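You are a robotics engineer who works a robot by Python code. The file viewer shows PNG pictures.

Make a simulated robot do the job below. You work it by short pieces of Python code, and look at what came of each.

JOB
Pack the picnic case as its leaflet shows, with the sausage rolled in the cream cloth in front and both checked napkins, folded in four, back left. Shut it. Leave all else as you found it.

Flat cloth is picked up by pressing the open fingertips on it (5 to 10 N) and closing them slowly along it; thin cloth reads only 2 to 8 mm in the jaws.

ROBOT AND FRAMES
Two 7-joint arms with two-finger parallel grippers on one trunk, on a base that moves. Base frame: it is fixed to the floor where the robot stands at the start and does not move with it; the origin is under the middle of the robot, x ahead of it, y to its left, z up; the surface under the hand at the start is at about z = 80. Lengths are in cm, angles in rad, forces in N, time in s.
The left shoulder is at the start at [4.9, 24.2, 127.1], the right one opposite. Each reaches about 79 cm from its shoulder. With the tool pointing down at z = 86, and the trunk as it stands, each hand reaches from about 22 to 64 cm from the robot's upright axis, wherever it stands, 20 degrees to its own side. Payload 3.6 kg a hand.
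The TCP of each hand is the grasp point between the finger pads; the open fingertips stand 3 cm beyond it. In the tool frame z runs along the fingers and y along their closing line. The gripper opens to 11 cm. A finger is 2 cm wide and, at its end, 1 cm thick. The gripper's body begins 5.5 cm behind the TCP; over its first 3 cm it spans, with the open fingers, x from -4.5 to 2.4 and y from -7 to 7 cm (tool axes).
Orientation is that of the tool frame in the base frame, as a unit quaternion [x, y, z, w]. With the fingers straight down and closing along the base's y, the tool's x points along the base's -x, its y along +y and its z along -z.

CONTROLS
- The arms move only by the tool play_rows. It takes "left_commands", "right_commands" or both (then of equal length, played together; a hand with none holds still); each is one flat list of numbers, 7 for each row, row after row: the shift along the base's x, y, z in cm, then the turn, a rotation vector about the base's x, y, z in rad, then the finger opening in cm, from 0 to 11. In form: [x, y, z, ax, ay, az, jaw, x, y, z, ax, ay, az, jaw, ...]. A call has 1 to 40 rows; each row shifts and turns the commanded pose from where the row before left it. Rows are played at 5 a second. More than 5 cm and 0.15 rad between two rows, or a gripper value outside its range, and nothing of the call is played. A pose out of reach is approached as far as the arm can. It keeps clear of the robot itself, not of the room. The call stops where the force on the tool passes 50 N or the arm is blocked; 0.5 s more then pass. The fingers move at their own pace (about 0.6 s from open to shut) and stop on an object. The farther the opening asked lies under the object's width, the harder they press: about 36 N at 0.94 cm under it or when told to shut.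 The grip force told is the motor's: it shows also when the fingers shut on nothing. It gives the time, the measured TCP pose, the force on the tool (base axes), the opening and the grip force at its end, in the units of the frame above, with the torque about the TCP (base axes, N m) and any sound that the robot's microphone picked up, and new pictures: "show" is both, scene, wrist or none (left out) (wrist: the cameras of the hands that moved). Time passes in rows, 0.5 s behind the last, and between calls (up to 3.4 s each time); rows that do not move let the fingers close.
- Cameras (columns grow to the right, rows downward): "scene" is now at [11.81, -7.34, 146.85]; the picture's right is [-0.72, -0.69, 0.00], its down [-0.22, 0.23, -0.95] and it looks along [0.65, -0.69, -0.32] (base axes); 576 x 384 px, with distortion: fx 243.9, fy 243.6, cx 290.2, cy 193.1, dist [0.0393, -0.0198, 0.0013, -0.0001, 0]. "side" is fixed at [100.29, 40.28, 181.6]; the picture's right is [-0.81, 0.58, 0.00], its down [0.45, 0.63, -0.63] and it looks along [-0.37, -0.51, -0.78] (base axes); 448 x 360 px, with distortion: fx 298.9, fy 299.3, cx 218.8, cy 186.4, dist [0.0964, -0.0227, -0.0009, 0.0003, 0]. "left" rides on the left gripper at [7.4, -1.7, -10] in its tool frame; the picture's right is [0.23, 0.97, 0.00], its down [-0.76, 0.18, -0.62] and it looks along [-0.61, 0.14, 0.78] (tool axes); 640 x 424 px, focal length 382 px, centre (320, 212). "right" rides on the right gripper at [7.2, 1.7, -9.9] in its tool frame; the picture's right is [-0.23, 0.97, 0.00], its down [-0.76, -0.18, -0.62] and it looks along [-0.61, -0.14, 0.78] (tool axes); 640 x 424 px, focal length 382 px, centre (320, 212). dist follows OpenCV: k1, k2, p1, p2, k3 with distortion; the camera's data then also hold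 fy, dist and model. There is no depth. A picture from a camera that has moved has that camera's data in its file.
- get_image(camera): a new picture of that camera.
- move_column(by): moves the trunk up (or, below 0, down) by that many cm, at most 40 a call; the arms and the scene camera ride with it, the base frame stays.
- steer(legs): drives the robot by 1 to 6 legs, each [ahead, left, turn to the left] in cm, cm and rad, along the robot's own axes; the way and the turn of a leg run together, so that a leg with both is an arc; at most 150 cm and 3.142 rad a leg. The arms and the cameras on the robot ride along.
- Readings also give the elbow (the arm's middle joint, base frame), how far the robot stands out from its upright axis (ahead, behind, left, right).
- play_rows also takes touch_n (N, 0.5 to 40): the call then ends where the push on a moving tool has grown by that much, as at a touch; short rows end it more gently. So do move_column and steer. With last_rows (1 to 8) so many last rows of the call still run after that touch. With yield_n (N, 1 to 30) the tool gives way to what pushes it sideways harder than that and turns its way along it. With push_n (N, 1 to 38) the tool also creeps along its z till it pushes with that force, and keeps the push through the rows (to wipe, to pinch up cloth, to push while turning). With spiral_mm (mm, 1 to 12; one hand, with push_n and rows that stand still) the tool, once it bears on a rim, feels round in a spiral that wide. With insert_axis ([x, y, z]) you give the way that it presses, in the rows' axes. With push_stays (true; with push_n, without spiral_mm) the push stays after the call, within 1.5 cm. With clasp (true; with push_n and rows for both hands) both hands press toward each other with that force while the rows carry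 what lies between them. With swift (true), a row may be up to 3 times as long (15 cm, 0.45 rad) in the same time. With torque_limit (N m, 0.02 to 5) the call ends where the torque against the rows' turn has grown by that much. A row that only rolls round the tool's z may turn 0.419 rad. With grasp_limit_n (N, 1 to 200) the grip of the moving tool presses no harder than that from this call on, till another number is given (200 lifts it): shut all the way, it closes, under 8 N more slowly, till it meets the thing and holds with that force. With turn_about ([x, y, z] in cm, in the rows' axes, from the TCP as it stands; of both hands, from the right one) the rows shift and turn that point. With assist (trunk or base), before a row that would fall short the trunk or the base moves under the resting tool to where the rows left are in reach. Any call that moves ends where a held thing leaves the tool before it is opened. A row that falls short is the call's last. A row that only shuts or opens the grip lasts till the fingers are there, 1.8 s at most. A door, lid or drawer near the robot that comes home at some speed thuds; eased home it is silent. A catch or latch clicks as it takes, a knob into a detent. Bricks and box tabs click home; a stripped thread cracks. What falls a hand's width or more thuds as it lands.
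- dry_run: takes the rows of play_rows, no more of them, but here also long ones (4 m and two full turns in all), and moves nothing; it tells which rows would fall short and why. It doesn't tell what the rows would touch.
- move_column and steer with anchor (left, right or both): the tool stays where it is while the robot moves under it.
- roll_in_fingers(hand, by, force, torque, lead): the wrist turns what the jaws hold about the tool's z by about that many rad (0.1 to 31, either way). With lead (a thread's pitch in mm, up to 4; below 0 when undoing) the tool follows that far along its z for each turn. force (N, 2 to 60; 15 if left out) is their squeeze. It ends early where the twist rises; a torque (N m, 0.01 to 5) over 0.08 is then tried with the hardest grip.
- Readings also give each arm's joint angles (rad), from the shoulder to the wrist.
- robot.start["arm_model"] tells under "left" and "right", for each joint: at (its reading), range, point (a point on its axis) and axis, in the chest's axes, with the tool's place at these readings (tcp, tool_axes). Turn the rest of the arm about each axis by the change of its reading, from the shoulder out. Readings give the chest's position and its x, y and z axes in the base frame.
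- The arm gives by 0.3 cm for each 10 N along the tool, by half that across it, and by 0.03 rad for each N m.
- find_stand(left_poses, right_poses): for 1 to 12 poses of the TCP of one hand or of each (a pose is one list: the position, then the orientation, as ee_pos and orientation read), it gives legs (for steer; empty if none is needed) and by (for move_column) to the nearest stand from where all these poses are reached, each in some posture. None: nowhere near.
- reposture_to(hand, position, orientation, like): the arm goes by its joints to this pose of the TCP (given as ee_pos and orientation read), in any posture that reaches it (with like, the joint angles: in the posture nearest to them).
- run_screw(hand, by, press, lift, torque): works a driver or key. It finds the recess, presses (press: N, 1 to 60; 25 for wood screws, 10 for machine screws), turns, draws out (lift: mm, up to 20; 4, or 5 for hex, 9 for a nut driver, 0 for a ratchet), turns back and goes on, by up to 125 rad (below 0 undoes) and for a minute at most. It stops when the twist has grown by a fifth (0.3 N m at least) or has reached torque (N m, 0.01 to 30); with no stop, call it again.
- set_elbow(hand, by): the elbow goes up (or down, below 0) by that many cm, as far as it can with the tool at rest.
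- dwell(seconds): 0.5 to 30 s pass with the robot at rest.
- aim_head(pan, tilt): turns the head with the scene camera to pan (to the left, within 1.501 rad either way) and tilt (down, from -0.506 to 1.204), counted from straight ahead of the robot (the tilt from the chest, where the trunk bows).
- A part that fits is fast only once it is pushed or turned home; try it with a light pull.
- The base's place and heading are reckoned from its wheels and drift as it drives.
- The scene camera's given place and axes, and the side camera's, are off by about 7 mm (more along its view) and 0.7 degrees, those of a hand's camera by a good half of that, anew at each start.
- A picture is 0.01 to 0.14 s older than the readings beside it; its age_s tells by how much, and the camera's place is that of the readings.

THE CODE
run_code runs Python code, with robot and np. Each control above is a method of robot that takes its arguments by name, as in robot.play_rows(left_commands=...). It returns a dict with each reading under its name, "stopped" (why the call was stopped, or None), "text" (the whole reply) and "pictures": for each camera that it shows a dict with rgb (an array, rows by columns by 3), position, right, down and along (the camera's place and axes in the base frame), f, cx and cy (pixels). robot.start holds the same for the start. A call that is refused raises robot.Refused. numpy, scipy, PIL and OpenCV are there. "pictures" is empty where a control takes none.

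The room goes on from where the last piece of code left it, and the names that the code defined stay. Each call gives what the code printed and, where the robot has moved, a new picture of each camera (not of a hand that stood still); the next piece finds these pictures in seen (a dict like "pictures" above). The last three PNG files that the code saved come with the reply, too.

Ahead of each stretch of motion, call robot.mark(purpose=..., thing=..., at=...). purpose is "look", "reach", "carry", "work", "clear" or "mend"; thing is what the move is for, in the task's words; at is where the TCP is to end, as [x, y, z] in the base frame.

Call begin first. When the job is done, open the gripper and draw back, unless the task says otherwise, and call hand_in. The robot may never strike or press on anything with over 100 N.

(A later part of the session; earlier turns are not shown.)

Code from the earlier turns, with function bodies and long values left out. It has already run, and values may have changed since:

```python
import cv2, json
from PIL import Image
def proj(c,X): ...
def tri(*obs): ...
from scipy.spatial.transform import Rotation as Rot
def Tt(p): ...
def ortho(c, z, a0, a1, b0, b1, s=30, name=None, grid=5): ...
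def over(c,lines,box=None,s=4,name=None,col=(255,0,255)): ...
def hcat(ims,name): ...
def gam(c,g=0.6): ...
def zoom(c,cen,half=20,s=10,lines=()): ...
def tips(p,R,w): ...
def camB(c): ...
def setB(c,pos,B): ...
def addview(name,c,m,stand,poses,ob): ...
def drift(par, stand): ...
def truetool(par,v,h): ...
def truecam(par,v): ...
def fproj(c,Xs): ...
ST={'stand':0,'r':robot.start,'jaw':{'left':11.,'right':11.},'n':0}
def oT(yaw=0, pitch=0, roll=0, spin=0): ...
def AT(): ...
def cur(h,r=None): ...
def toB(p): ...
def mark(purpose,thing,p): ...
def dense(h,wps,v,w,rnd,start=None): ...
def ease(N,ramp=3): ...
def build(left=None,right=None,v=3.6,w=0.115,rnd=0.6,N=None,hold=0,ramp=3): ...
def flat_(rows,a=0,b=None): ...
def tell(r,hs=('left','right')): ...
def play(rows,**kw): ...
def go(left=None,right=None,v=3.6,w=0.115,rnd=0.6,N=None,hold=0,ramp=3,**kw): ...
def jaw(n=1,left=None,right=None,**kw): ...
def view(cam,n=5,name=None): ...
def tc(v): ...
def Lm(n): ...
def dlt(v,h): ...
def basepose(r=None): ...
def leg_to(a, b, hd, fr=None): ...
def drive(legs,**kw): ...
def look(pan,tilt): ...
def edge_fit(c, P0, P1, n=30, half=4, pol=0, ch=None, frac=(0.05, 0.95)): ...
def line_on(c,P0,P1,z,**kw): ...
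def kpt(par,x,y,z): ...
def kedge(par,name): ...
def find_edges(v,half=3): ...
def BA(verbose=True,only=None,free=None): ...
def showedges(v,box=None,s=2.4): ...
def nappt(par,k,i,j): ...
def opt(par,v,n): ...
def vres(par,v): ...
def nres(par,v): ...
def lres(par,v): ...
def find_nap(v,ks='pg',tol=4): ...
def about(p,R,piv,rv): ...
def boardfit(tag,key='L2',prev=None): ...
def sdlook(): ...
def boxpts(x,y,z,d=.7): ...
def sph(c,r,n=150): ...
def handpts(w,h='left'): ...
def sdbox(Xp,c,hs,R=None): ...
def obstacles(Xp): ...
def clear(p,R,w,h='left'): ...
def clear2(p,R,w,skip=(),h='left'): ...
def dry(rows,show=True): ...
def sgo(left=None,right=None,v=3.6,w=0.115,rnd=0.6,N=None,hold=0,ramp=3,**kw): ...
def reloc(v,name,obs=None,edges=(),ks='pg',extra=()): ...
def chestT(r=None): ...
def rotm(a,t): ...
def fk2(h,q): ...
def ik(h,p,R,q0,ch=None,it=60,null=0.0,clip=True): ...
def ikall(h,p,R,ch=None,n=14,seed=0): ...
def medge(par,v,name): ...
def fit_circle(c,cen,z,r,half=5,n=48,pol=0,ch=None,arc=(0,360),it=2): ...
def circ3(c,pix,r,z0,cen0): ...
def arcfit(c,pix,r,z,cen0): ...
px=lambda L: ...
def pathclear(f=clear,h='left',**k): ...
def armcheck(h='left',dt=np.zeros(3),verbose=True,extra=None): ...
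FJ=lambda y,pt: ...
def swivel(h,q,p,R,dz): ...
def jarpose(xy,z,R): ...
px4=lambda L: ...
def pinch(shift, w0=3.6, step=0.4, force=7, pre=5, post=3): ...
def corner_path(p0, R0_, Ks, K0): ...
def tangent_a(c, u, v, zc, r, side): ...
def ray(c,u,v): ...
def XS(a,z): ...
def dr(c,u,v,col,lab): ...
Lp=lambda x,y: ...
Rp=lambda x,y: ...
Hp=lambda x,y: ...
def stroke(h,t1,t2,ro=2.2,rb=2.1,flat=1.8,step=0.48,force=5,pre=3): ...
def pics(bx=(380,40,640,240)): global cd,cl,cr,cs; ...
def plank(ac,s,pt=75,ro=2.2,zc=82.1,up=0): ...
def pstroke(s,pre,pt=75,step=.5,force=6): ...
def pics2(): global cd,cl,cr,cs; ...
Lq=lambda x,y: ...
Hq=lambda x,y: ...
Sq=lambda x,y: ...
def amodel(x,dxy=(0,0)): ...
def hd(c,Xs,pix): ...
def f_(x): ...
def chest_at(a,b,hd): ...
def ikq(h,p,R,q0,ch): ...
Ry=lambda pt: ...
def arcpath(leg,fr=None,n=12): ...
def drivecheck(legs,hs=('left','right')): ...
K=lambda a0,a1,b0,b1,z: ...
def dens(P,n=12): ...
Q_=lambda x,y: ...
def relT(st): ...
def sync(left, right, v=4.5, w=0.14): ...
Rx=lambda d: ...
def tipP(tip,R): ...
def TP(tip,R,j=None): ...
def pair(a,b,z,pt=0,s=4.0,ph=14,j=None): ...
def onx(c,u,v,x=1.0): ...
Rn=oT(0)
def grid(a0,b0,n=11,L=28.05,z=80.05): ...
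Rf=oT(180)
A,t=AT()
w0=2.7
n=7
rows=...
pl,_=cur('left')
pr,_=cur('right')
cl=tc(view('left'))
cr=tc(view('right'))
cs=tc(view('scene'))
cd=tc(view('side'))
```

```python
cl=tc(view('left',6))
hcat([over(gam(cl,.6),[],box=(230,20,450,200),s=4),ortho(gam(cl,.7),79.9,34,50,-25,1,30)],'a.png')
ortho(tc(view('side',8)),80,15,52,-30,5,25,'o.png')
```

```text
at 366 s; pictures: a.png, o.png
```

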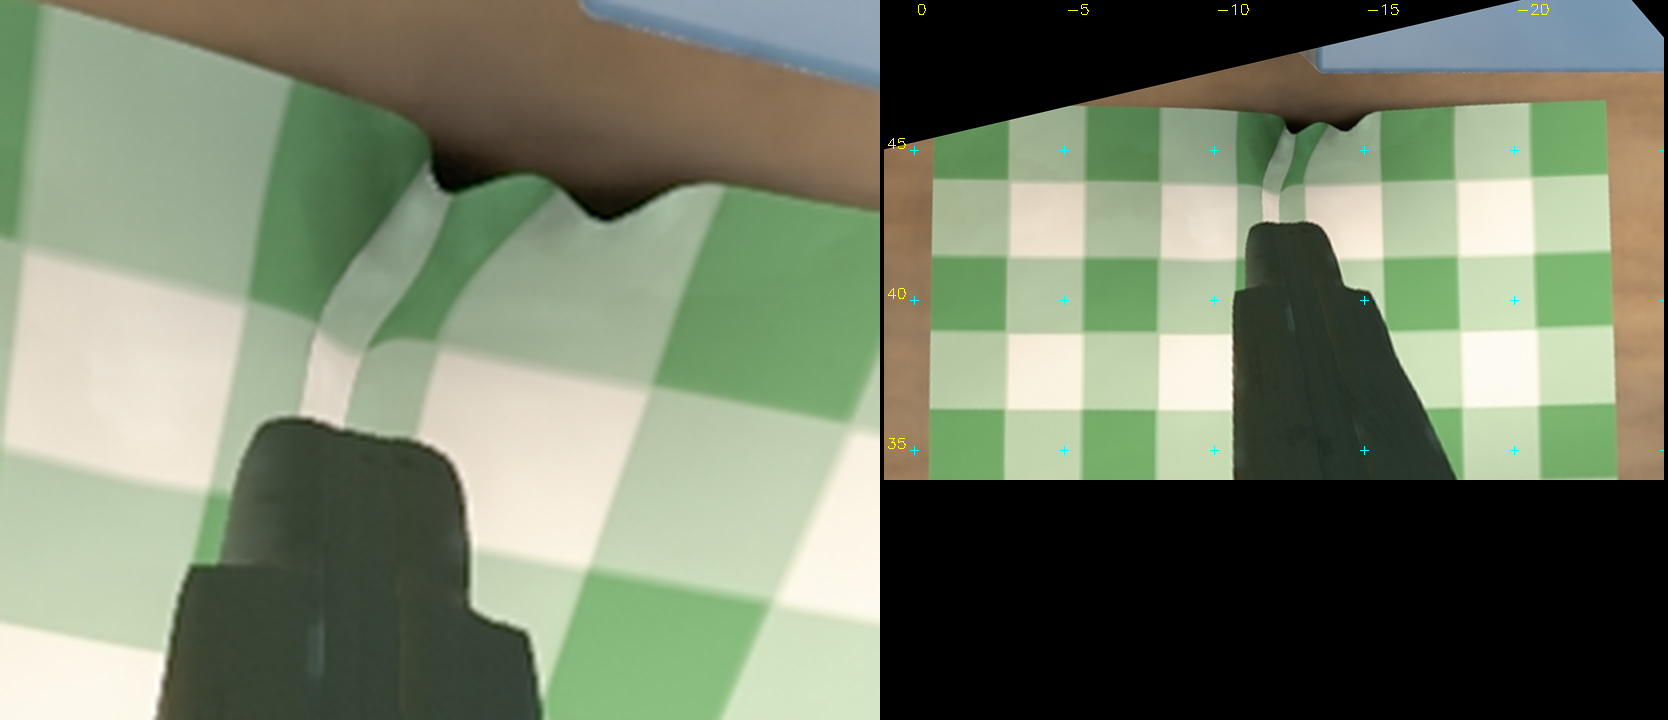

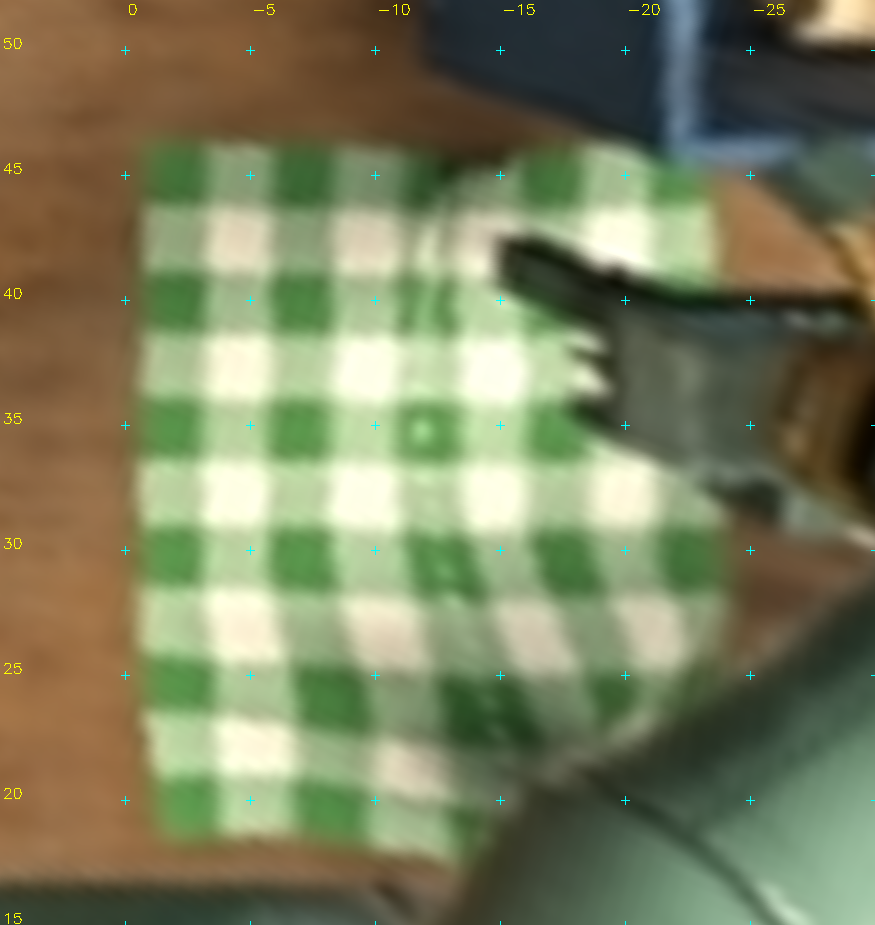

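```python
mark('mend','green napkin',[42.9,-11.95,83])
r=sgo(left=[([43.0,-11.95,85],Rf,4.2),([42.9,-11.95,83.1],Rf,4.2)],v=.9,ramp=1,rnd=.3)
def slide(h,w0,w1,force=6,step=.4,pre=3,post=2,sh=(0.12,0,0)):
    A,t=AT();n=max(1,int(round(abs(w1-w0)/step)));hs=[h] if isinstance(h,str) else h;e=A.T@np.array(sh,float)/(n+post)
    rows=[np.r_[np.zeros(6),w0]]*pre+[np.r_[e,0,0,0,w0+(w1-w0)*(i+1)/n] for i in range(n)]+[np.r_[e,0,0,0,w1]]*post
    return play({k:np.array(rows) for k in hs},push_n=force)
r=slide('left',4.2,9.8,step=.5)
cl=tc(view('left',4))
hcat([over(gam(cl,.6),[],box=(100,0,540,260),s=2),ortho(gam(cl,.7),79.9,34,50,-27,3,26)],'a.png')
```

```text
dry(5): every row is in reach
left p [ 42.84 -11.95  83.14] z [ 0.  0. -1.] yaw 179.90 w 4.25 gf 0.0 F [-0.06 -0.13  0.3 ] M [0.03 0.   0.  ] q [ 1.36  0.34 -1.64  1.4  -2.35  1.6   0.64] elb [ 27.91  11.74 109.51]
t 367.4 chest [-9.13, -17.4, 120.27] stopped: None ["left joints allow a turn about the tool's z of: [3.84, -2.618]"]
left p [ 43.   -11.93  82.9 ] z [-0.    0.01 -1.  ] yaw 179.90 w 9.79 gf 0.1 F [-2.    0.19  6.6 ] M [0.05 0.04 0.  ] q [ 1.36  0.33 -1.64  1.38 -2.34  1.6   0.62] elb [ 27.92  11.51 109.51]
t 376.4 chest [-9.17, -17.39, 120.28] stopped: None ["left joints allow a turn about the tool's z of: [3.84, -2.618]"]
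at 377 s; pictures: scene, left, side, a.png
```

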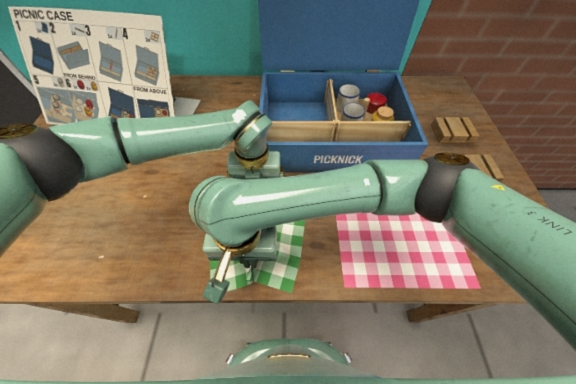

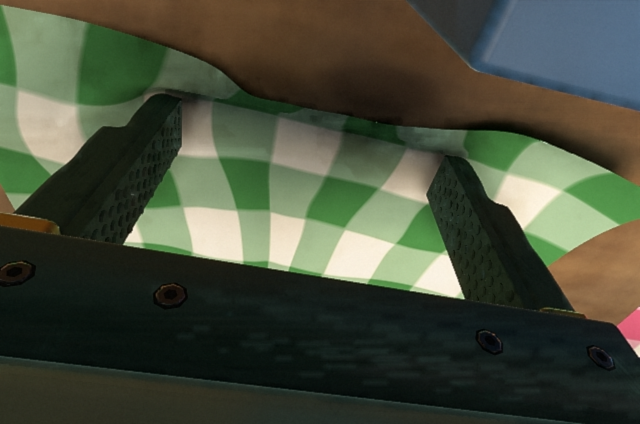

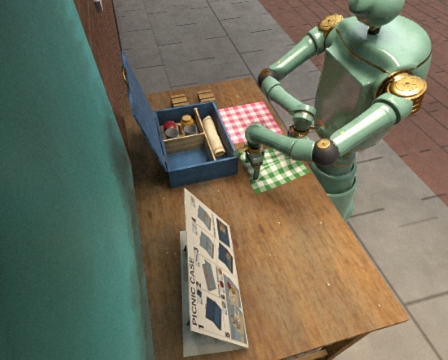

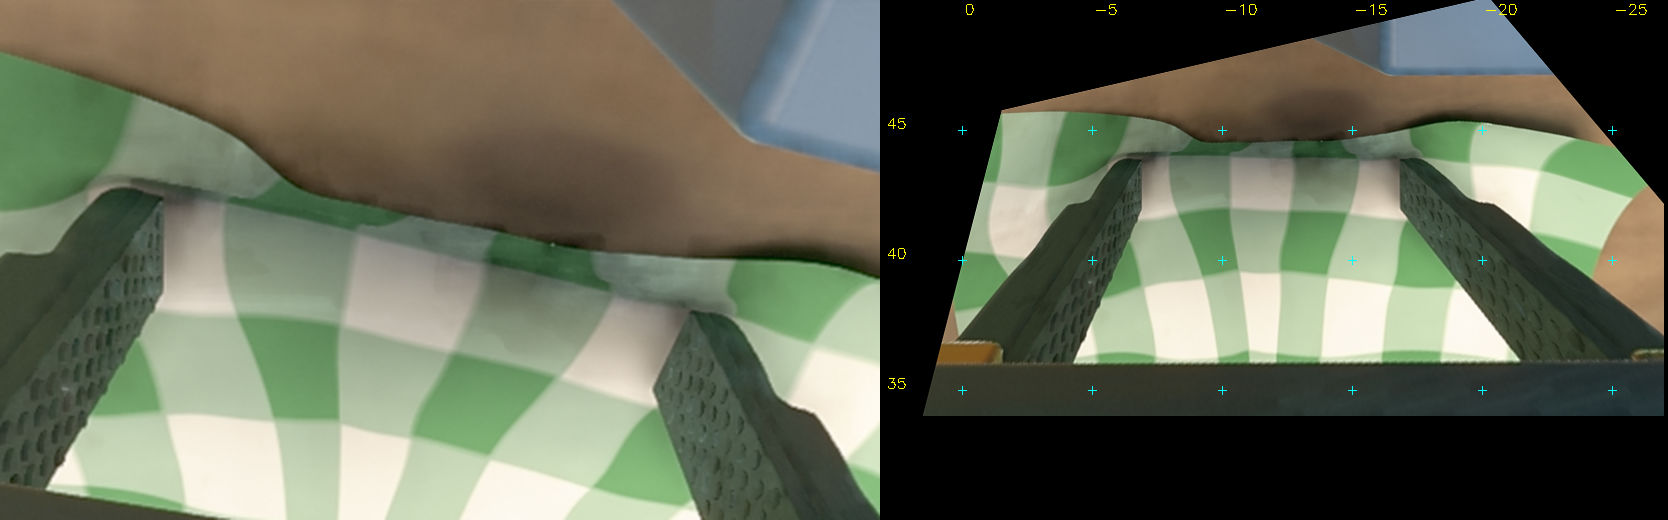

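```python
r=sgo(left=[([43.0,-11.9,84.6],Rf,9.6),([42.7,-11.8,85.6],Rf,3.4)],v=.6,ramp=1,rnd=0,hold=1)
cl=tc(view('left',4));cd=tc(view('side',4))
hcat([over(gam(cl,.6),[],box=(100,0,540,260),s=2),ortho(gam(cl,.7),79.9,34,50,-27,3,26)],'a.png')
ortho(cd,80,15,52,-30,5,22,'o.png')
```

```text
dry(6): every row is in reach
left p [ 42.65 -11.83  85.43] z [-0. -0. -1.] yaw 179.90 w 3.42 gf 0.0 F [-0.06 -0.13  0.1 ] M [ 0.02 -0.   -0.02] q [ 1.4   0.36 -1.63  1.45 -2.33  1.64  0.64] elb [ 28.17  12.46 110.91]
t 378.9 chest [-9.13, -17.4, 120.27] stopped: None ["left joints allow a turn about the tool's z of: [3.84, -2.618]"]
at 379 s; pictures: scene, left, side, a.png, o.png
```

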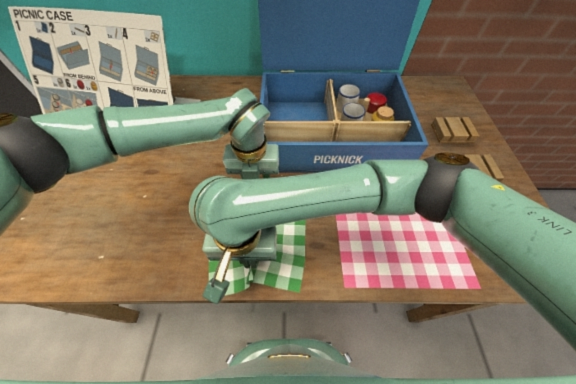

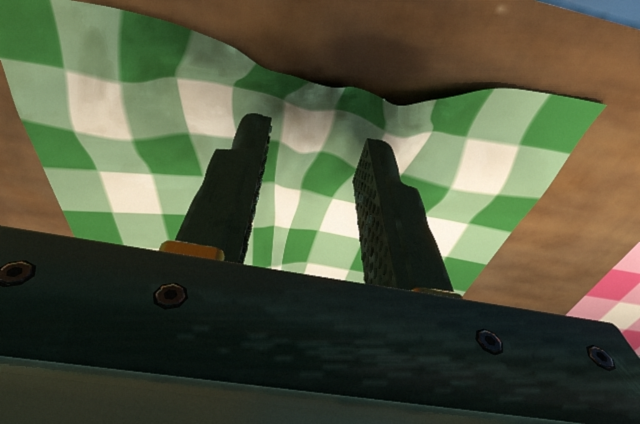

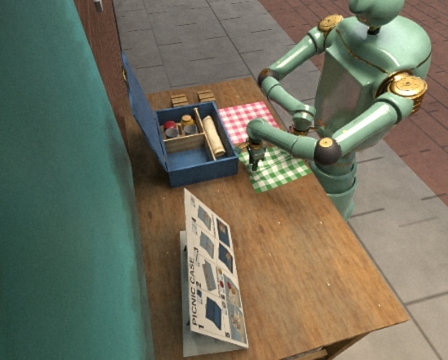

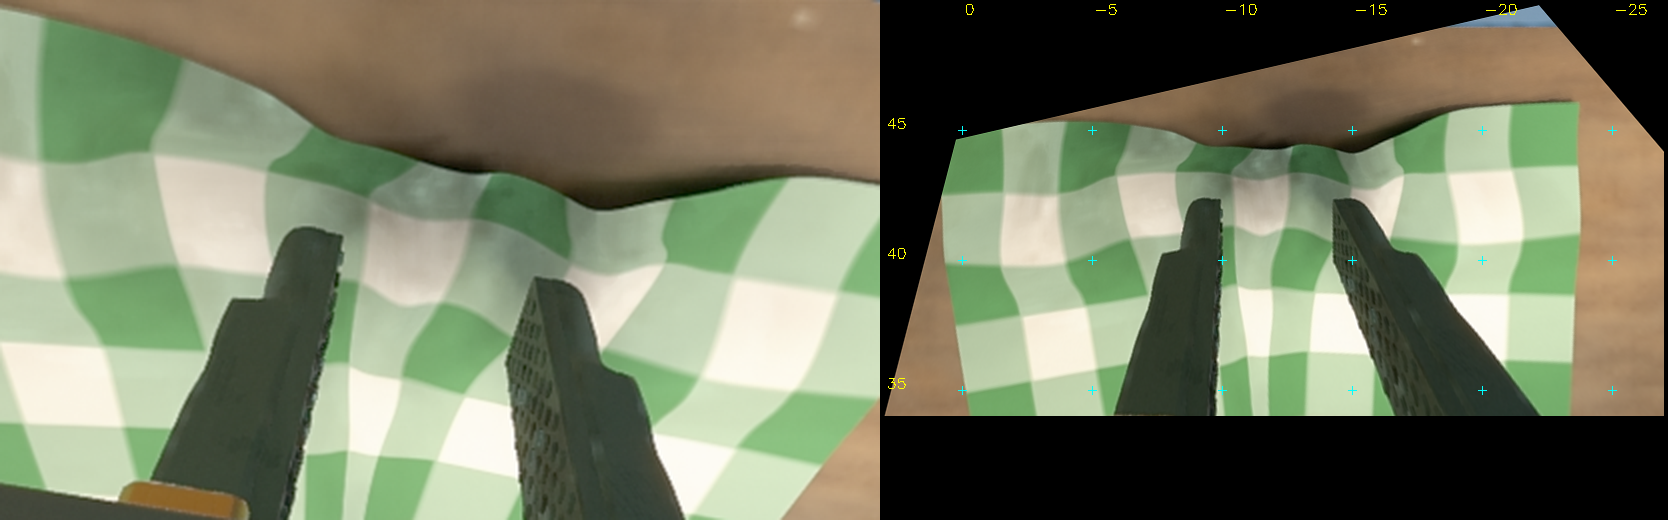

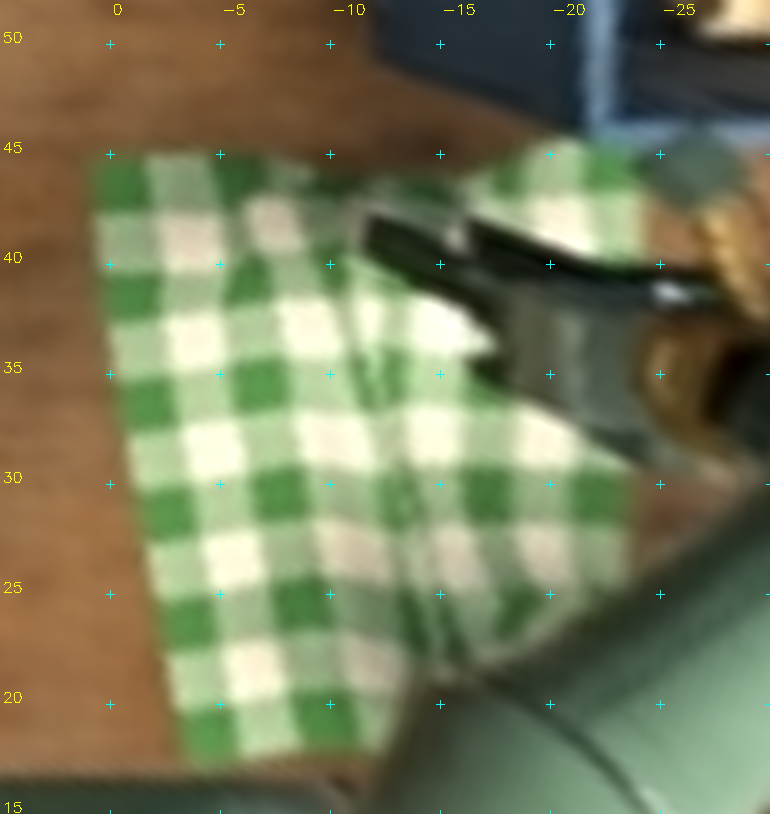

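```python
print(cur('left')[0],cur('right')[0],ST['r']['right_grip_width'])
mark('mend','green napkin',[41.6,-11.45,83])
r=sgo(left=[([41.8,-11.5,84.3],Rf,3.6),([41.6,-11.45,83.1],Rf,3.6)],v=.7,ramp=1,rnd=.3)
r=slide('left',3.6,0,force=7,step=.4,pre=4,post=3,sh=(.25,0,0))
cl=tc(view('left',4))
hcat([over(gam(cl,.55),[],box=(210,20,450,220),s=3.6),ortho(gam(cl,.7),79.9,34,50,-24,0,32)],'a.png')
```

```text
[ 42.65 -11.83  85.43] [ 22.88 -12.14  87.51] 0.14
dry(5): every row is in reach
left p [ 41.58 -11.43  83.08] z [-0. -0. -1.] yaw 179.78 w 3.42 gf 0.1 F [-0.09 -0.04  0.6 ] M [ 0.   -0.01 -0.01] q [ 1.35  0.37 -1.65  1.47 -2.36  1.6   0.67] elb [ 27.57  12.88 109.5 ]
t 380.9 chest [-9.13, -17.4, 120.27] stopped: None ["left joints allow a turn about the tool's z of: [3.84, -2.618]"]
left p [ 41.77 -11.47  82.89] z [-0.  0. -1.] yaw -179.88 w 0.18 gf 36.2 F [-1.46  0.72  6.4 ] M [ 0.01  0.07 -0.01] q [ 1.35  0.36 -1.65  1.45 -2.36  1.6   0.66] elb [ 27.61  12.55 109.4 ]
t 390.4 chest [-9.21, -17.36, 120.27] stopped: None ["left joints allow a turn about the tool's z of: [3.84, -2.618]"]
at 391 s; pictures: scene, left, side, a.png
```

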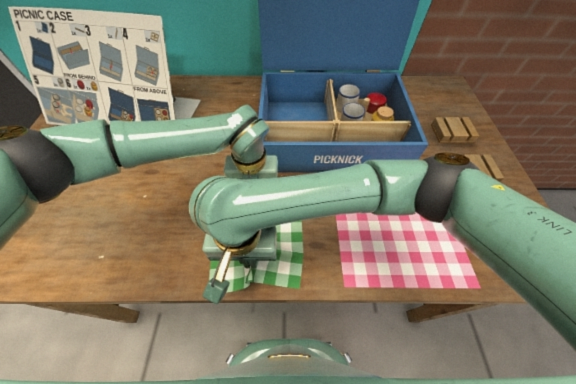

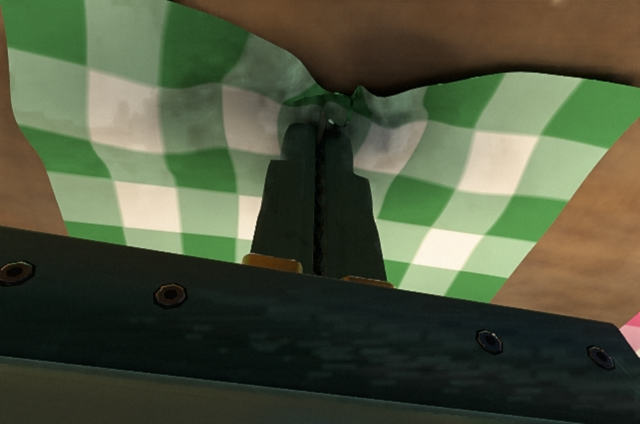

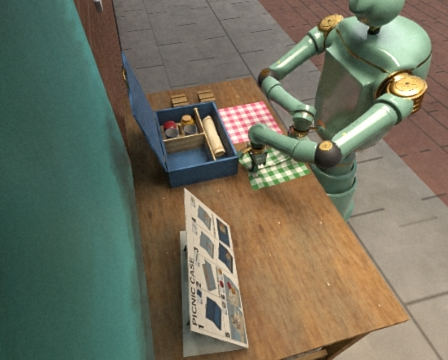

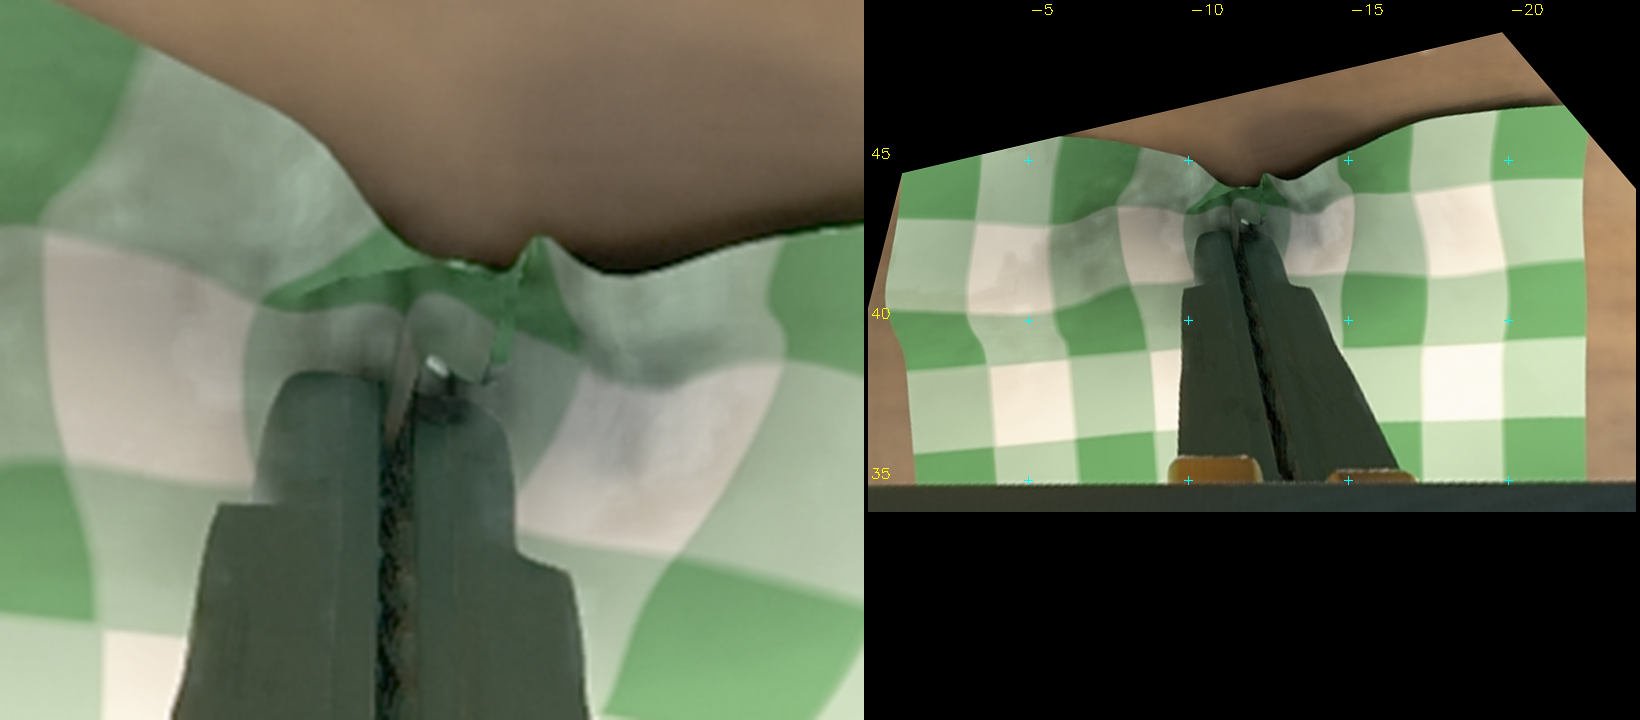

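```python
mark('work','green napkin',[42.7,-11.5,96.6])
r=sgo(left=[([42.4,-11.5,89.5],Rf,0),([42.7,-11.5,96.6],)],right=[([22.7,-11.8,90.5],Rn,0),([22.6,-11.5,97.1],)],v=1.1,ramp=2,hold=3)
def pics3(bs=(170,100,350,310),bd=(220,80,330,210)):
    global cl,cr,cs,cd
    cl=tc(view('left',2));cr=tc(view('right',2));cs=tc(view('scene',3));cd=tc(view('side',3))
    hcat([over(cs,[],box=bs,s=780/(bs[3]-bs[1])),over(cd,[],box=bd,s=780/(bd[3]-bd[1]))],'s.png')
pics3()
```

```text
dry(17): every row is in reach
left p [ 42.78 -11.53  96.36] z [ 0.  0. -1.] yaw -179.88 w 0.18 gf 36.6 F [-0.39  0.17  0.3 ] M [-0.01  0.03 -0.01] q [ 1.62  0.41 -1.6   1.58 -2.23  1.83  0.6 ] elb [ 28.97  13.94 117.29]
right p [ 22.61 -11.49  97.05] z [-0.   -0.01 -1.  ] yaw 0.12 w 0.14 gf 36.4 F [ 0.24  0.2  -0.4 ] M [-0.03 -0.04 -0.01] q [ 1.49 -0.06 -1.54  1.87  2.09 -2.07  2.62] elb [ 29.5  -39.37 113.7 ]
t 394.3 chest [-9.15, -17.41, 120.3] stopped: None ['left_mean force: [-0.31, 0.25, 0.38]', 'right_mean force: [0.29, 0.13, -0.34]', "left joints allow a turn about the tool's z of: [3.665, -2.793]", "right joints allow a turn about the tool's z of: [1.222, -5.934]"]
at 394 s; pictures: scene, right, left, side, s.png
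```

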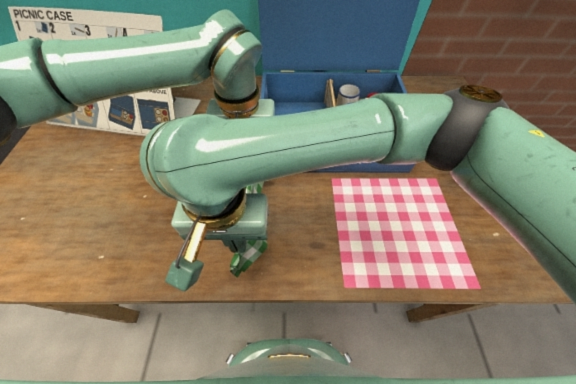

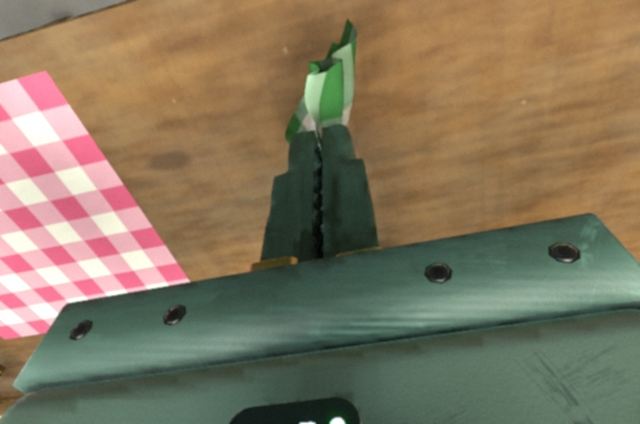

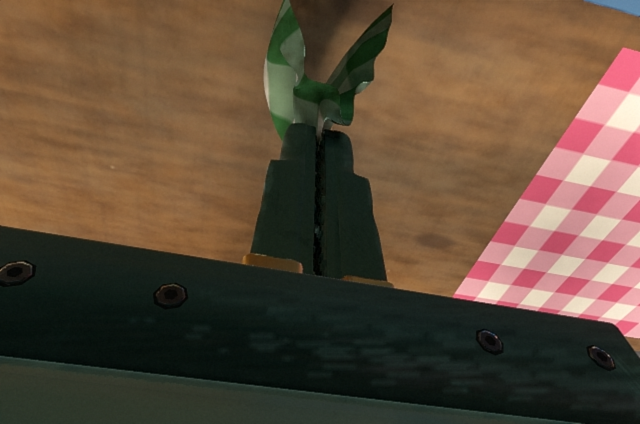

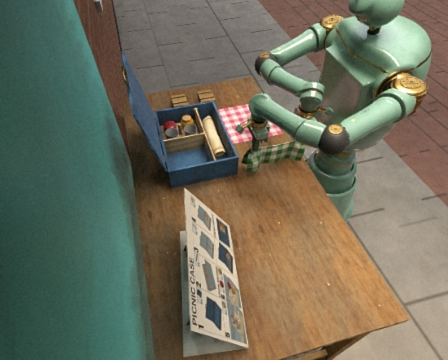

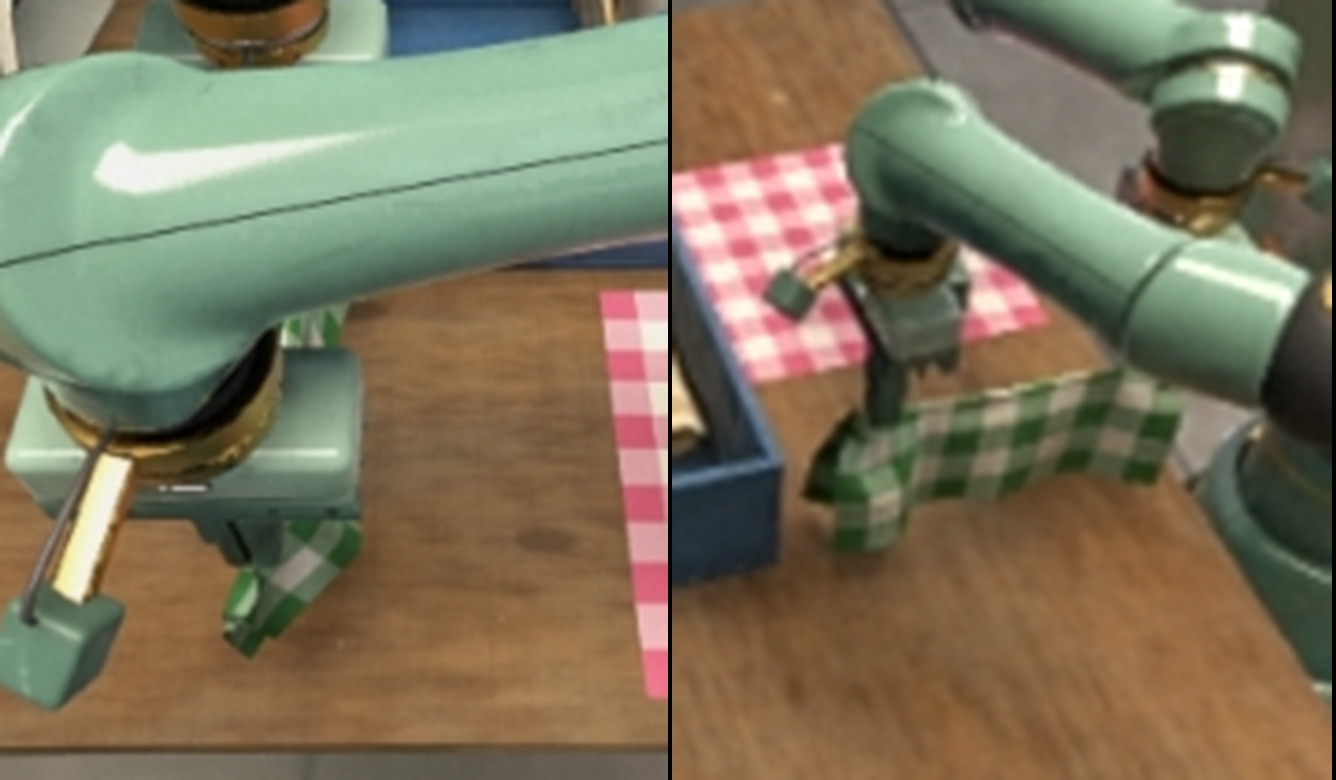

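```python
def planeview(c,o,e1,e2,w,h,s=25,name=None):
    U,Vv=np.meshgrid((np.arange(int(w*s))+.5)/s,(np.arange(int(h*s))+.5)/s);X=np.array(o)+U[...,None]*np.array(e1)+Vv[...,None]*np.array(e2)
    uv=proj(c,X.reshape(-1,3)).reshape(*U.shape,2).astype(np.float32)-.5
    im=np.ascontiguousarray(np.clip(cv2.remap(c['rgb'].astype(np.float32),uv[...,0],uv[...,1],cv2.INTER_CUBIC),0,255).astype(np.uint8))
    for i in range(0,int(w)+1,5):
        for j in range(0,int(h)+1,5): cv2.drawMarker(im,(i*s,j*s),(0,255,255),cv2.MARKER_CROSS,9,1)
    if name: Image.fromarray(im).save(name)
    return im
cd=tc(view('side',8));planeview(gam(cd,.7),[50,-11.5,100],[-1,0,0],[0,0,-1],35,25,32,'a.png')
hcat([over(gam(cl,.6),[],box=(230,0,420,170),s=4),over(gam(cr,.8),[],box=(230,0,420,170),s=4)],'b.png')
print(tri((cl,392,6),(cd,220+(805-672)/6,80+497/6)), tri((cr,349,19),(cs,170+355/3.714,100+555/3.714)))
```

```text
(array([ 46.63, -14.5 ,  83.93]), [0.22, 0.22]) (array([ 20.47, -12.67,  92.57]), [3.8, 3.8])
at 394 s; pictures: a.png, b.png
```

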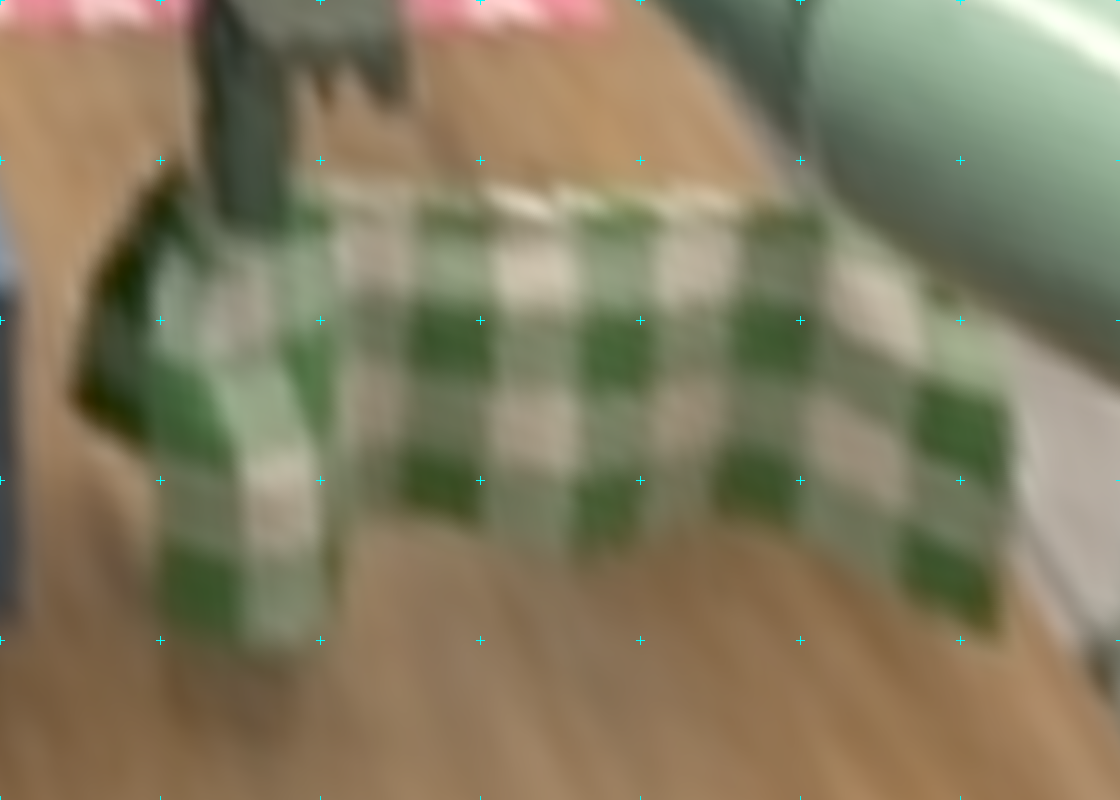

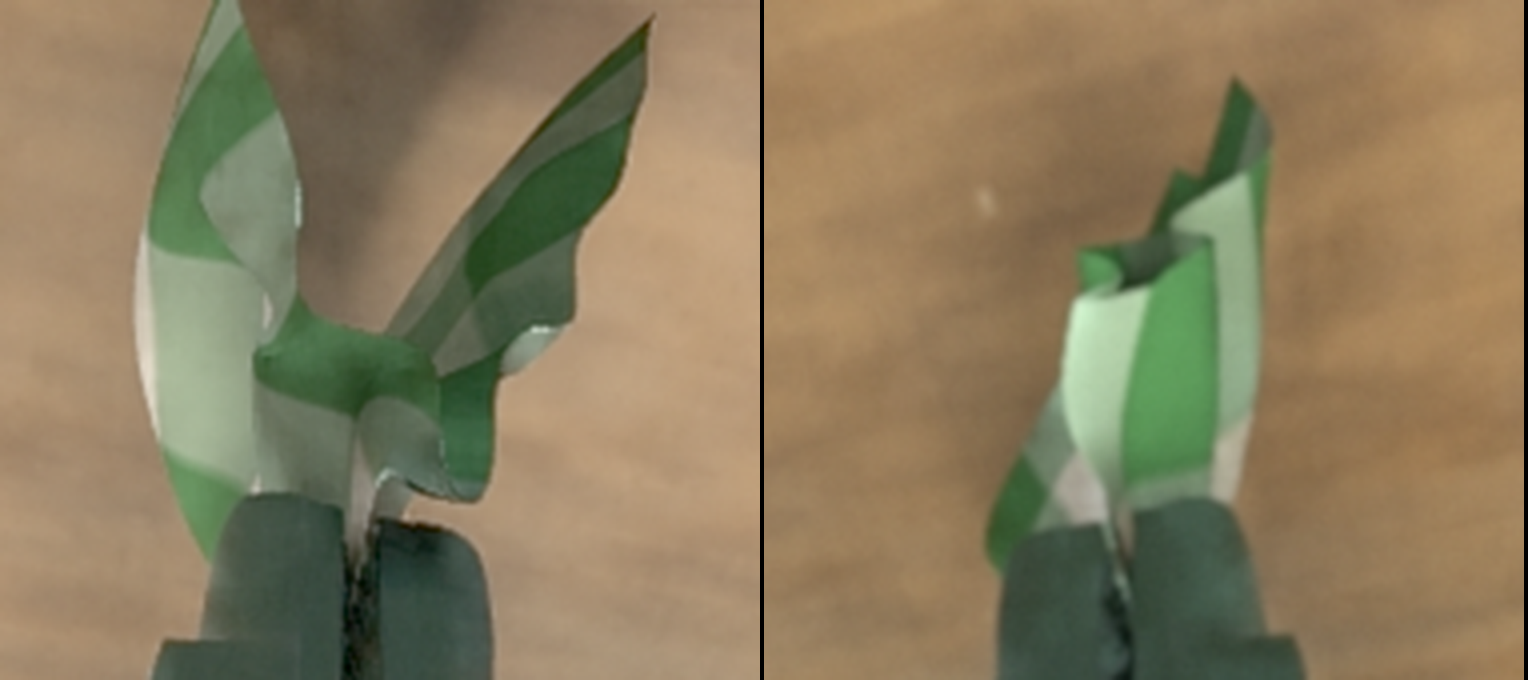

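```python
from scipy.interpolate import PchipInterpolator
def form(fn,keys,v=1.0,w=.1,ramp=2,hold=0,j=0):
    # keys: rows of parameters; fn(*k) -> {hand:(p,R)}; the rows start from the present pose
    keys=np.array(keys,float);S=[fn(*k) for k in keys];A,t=AT()
    d=[max(max(np.linalg.norm(S[i+1][h][0]-S[i][h][0])/v,(S[i+1][h][1]*S[i][h][1].inv()).magnitude()/w) for h in S[0]) for i in range(len(S)-1)]
    s=np.r_[0,np.cumsum(d)];N=int(np.ceil(s[-1]))+ramp;K=PchipInterpolator(s,keys)(np.r_[0,ease(N,ramp)]*s[-1]);P=[fn(*k) for k in K];out={};path={}
    for h in P[0]:
        p0,R0_=cur(h);e=p0-P[0][h][0];er=(R0_*P[0][h][1].inv()).as_rotvec();f=np.clip(1-np.arange(N+1)/max(3,N/3),0,1)
        ps=np.array([P[i][h][0]+e*f[i] for i in range(N+1)]);Rs=[Rot.from_rotvec(er*f[i])*P[i][h][1] for i in range(N+1)]
        js=[j if np.isscalar(j) else j(*K[i]) for i in range(N+1)]
        rows=[np.r_[A.T@(ps[i+1]-ps[i]),A.T@(Rs[i+1]*Rs[i].inv()).as_rotvec(),js[i+1]] for i in range(N)];rows+=[np.r_[np.zeros(6),js[-1]]]*hold
        out[h]=np.array(rows);path[h]=(ps,Rot.concatenate(Rs),np.array(js))
    ST['path']=path;return out
ZO={'left':-.15,'right':.38}
def f1(b,z,tl,al=42.75,ar=22.6):
    RL=Rx(tl)*oT(180);RR_=Rx(tl)*oT(0)
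    return {'left':(tipP([al,b,z+ZO['left']],RL),RL),'right':(tipP([ar,b,z+ZO['right']],RR_),RR_)}
keys=[(-11.5,93.6,0),(-12.3,90.3,0),(-16,88.7,2),(-20,85.6,12),(-24.6,82.2,22),(-27.3,81.35,22)]
rows=form(f1,keys,v=.9,hold=1);ok=dry(rows);print(pathclear(h='left',w=2.4),pathclear(h='right',a=('right',),w=2.4))
assert ok
mark('work','green napkin',f1(*keys[-1])['left'][0])
r=play(rows,touch_n=None) if 0 else play(rows)
pics3()
```

```text
dry(28): left hand would fall short: row 24, 25, 26 (row 24: joint 2 at its end (1 is at the shoulder); short by 0.9 cm and 0.0 rad; the last pose is in reach with the trunk moved by -15.0 cm; with assist the robot looks for a place from which the rows are in reach)
(0.4, 'fin', 'table') (0.9, 'fin', 'table')
Traceback (most recent call last):
  File "code157", line 20, in <module>
    assert ok
           ^^
AssertionError
at 394 s; pictures: scene, side
```

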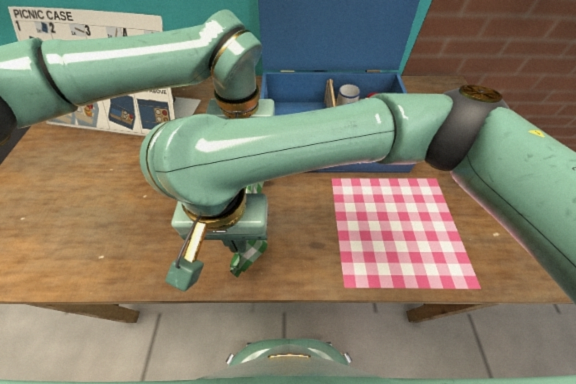

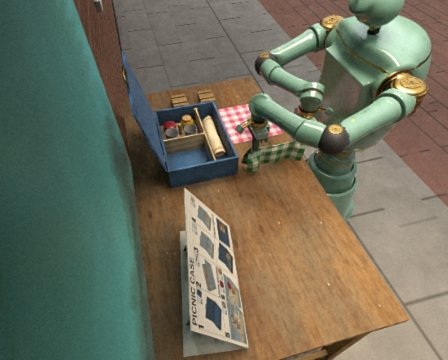

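```python
keys=[(-11.5,93.6,0),(-8.5,93.2,0),(-7.3,92.0,0),(-8.2,90.2,0),(-12,88.7,2),(-16,85.6,11),(-20.6,82.2,20),(-23.3,81.35,20)]
rows=form(f1,keys,v=.9,hold=1);assert dry(rows)
mark('work','green napkin',f1(*keys[-1])['left'][0])
r=play(rows)
pics3()
```

```text
dry(32): every row is in reach
left p [ 42.69 -24.29  83.91] z [ 0.    0.34 -0.94] yaw 179.83 w 0.18 gf 36.4 F [-0.2   0.24  0.2 ] M [-0.07  0.05  0.02] q [ 1.43 -0.33 -1.88  0.68 -2.33  1.86  0.49] elb [ 26.57  -8.55 111.41]
right p [ 22.61 -24.3   84.64] z [ 0.01  0.35 -0.94] yaw 0.06 w 0.14 gf 36.3 F [ 0.04 -0.09  0.1 ] M [-0.04 -0.04 -0.01] q [ 0.9   0.61 -1.4   2.22  1.35 -1.61  1.99] elb [ 18.43 -59.45 100.6 ]
t 401.0 chest [-9.15, -17.42, 120.28] stopped: None ["left joints allow a turn about the tool's z of: [3.491, -2.618]", "right joints allow a turn about the tool's z of: [1.047, -5.76]"]
at 402 s; pictures: scene, right, left, side, s.png
```

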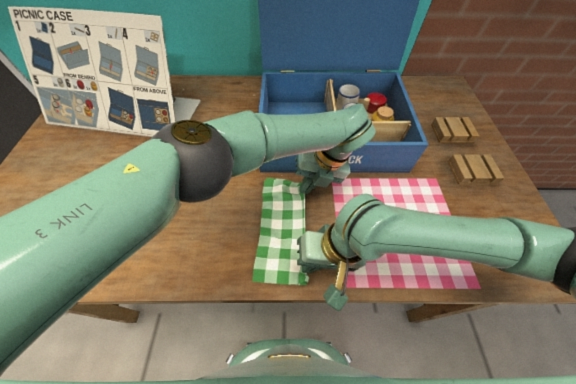

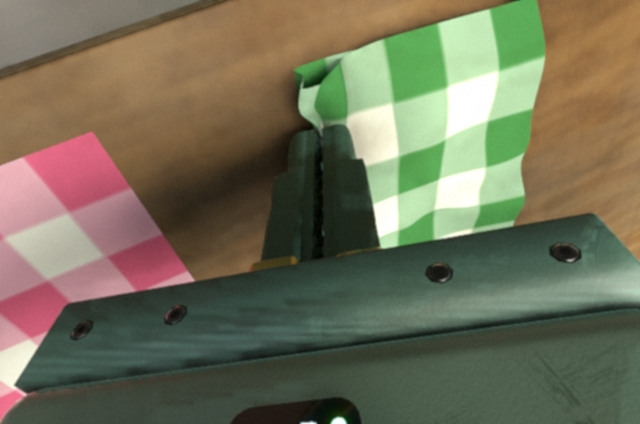

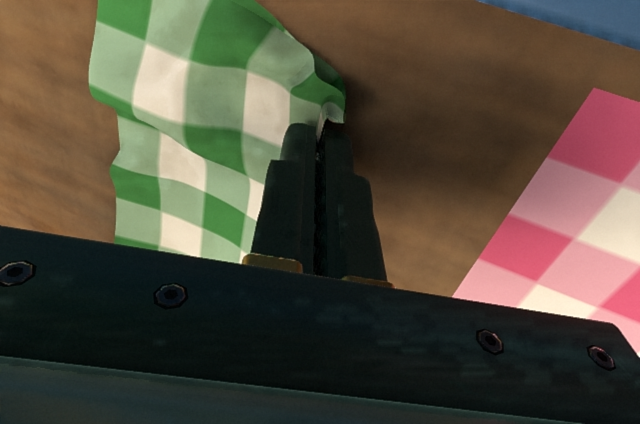

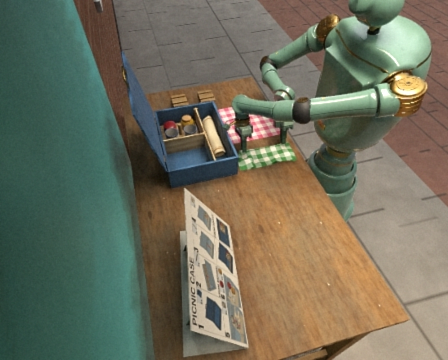

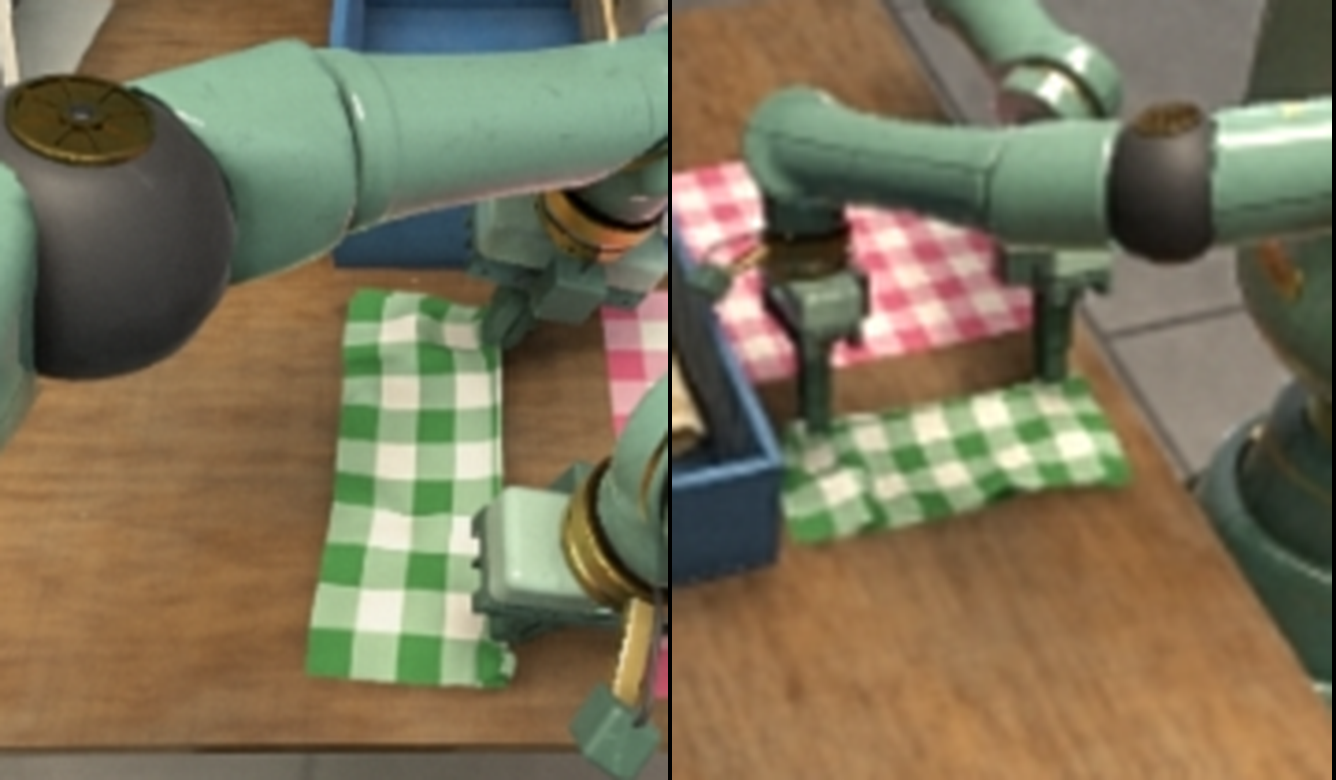

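```python
mark('clear','green napkin',f1(-22,87,8)['left'][0])
r=jaw(1,left=2.4,right=2.4)
rows=form(f1,[(-23.3,81.35,20),(-23.9,83.6,17),(-22,87.5,6)],v=1.3,j=2.6);assert dry(rows);r=play(rows)
for s_,ph in((4.6,0),(5.0,0),(5.5,0),(4.6,3),(4.2,5),(4.0,6)):
    a=pair(33,-17.5,86,ph=ph,s=s_);b=pair(33,-17.5,80,ph=ph,s=s_);c=pair(33,-17.5,95,ph=ph,s=s_)
    print(s_,ph,end=' ');dry(sync([([42,-8,91],oT(220)),a[0],b[0],c[0]],[([26,-28,91],oT(45)),a[1],b[1],c[1]],v=6,w=.25))
pics3()
ortho(cs,80.1,15,52,-32,-5,24,'o.png')
```

```text
left p [ 42.71 -24.35  83.97] z [ 0.    0.34 -0.94] yaw 179.92 w 2.38 gf 0.0 F [0.09 0.04 0.3 ] M [-0.01  0.04  0.  ] q [ 1.43 -0.34 -1.88  0.67 -2.33  1.86  0.49] elb [ 26.49  -8.69 111.41]
right p [ 22.54 -24.3   84.6 ] z [ 0.01  0.35 -0.94] yaw 0.06 w 2.38 gf 0.1 F [-0.28 -0.11  0.1 ] M [-0.01 -0.03  0.  ] q [ 0.9   0.61 -1.4   2.22  1.35 -1.61  1.99] elb [ 18.43 -59.45 100.6 ]
t 402.2 chest [-9.16, -17.43, 120.28] stopped: None ['left_mean force: [0.13, 0.17, 0.32]', 'right_mean force: [-0.18, -0.05, 0.03]', "left joints allow a turn about the tool's z of: [3.491, -2.618]", "right joints allow a turn about the tool's z of: [1.047, -5.76]"]
dry(8): every row is in reach
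left p [ 42.71 -22.3   90.35] z [ 0.    0.1  -0.99] yaw 179.86 w 2.66 gf 0.0 F [0.26 0.42 0.4 ] M [-0.06  0.04  0.  ] q [ 1.52  0.   -1.67  1.19 -2.32  1.82  0.64] elb [ 29.92   1.34 114.2 ]
right p [ 22.67 -22.35  90.84] z [ 0.    0.1  -0.99] yaw -0.03 w 2.66 gf 0.1 F [-0.17  0.15  0.  ] M [-0.02 -0.02 -0.01] q [ 1.25  0.38 -1.53  2.21  1.77 -1.97  2.44] elb [ 26.28 -52.85 106.89]
t 404.3 chest [-9.18, -17.43, 120.33] stopped: None ["left joints allow a turn about the tool's z of: [3.665, -2.618]", "right joints allow a turn about the tool's z of: [0.524, -5.76]"]
4.6 0 dry(12): left hand would fall short: row 12 (row 12: the arm would meet the other arm; short by 3.1 cm and 0.0 rad; another posture of the arm reaches the last pose; with assist the robot looks for a place from which the rows are in reach)
5.0 0 dry(12): every row is in reach
5.5 0 dry(12): every row is in reach
4.6 3 dry(12): every row is in reach
4.2 5 dry(12): every row is in reach
4.0 6 dry(12): every row is in reach
at 404 s; pictures: scene, right, left, side, s.png, o.png
```

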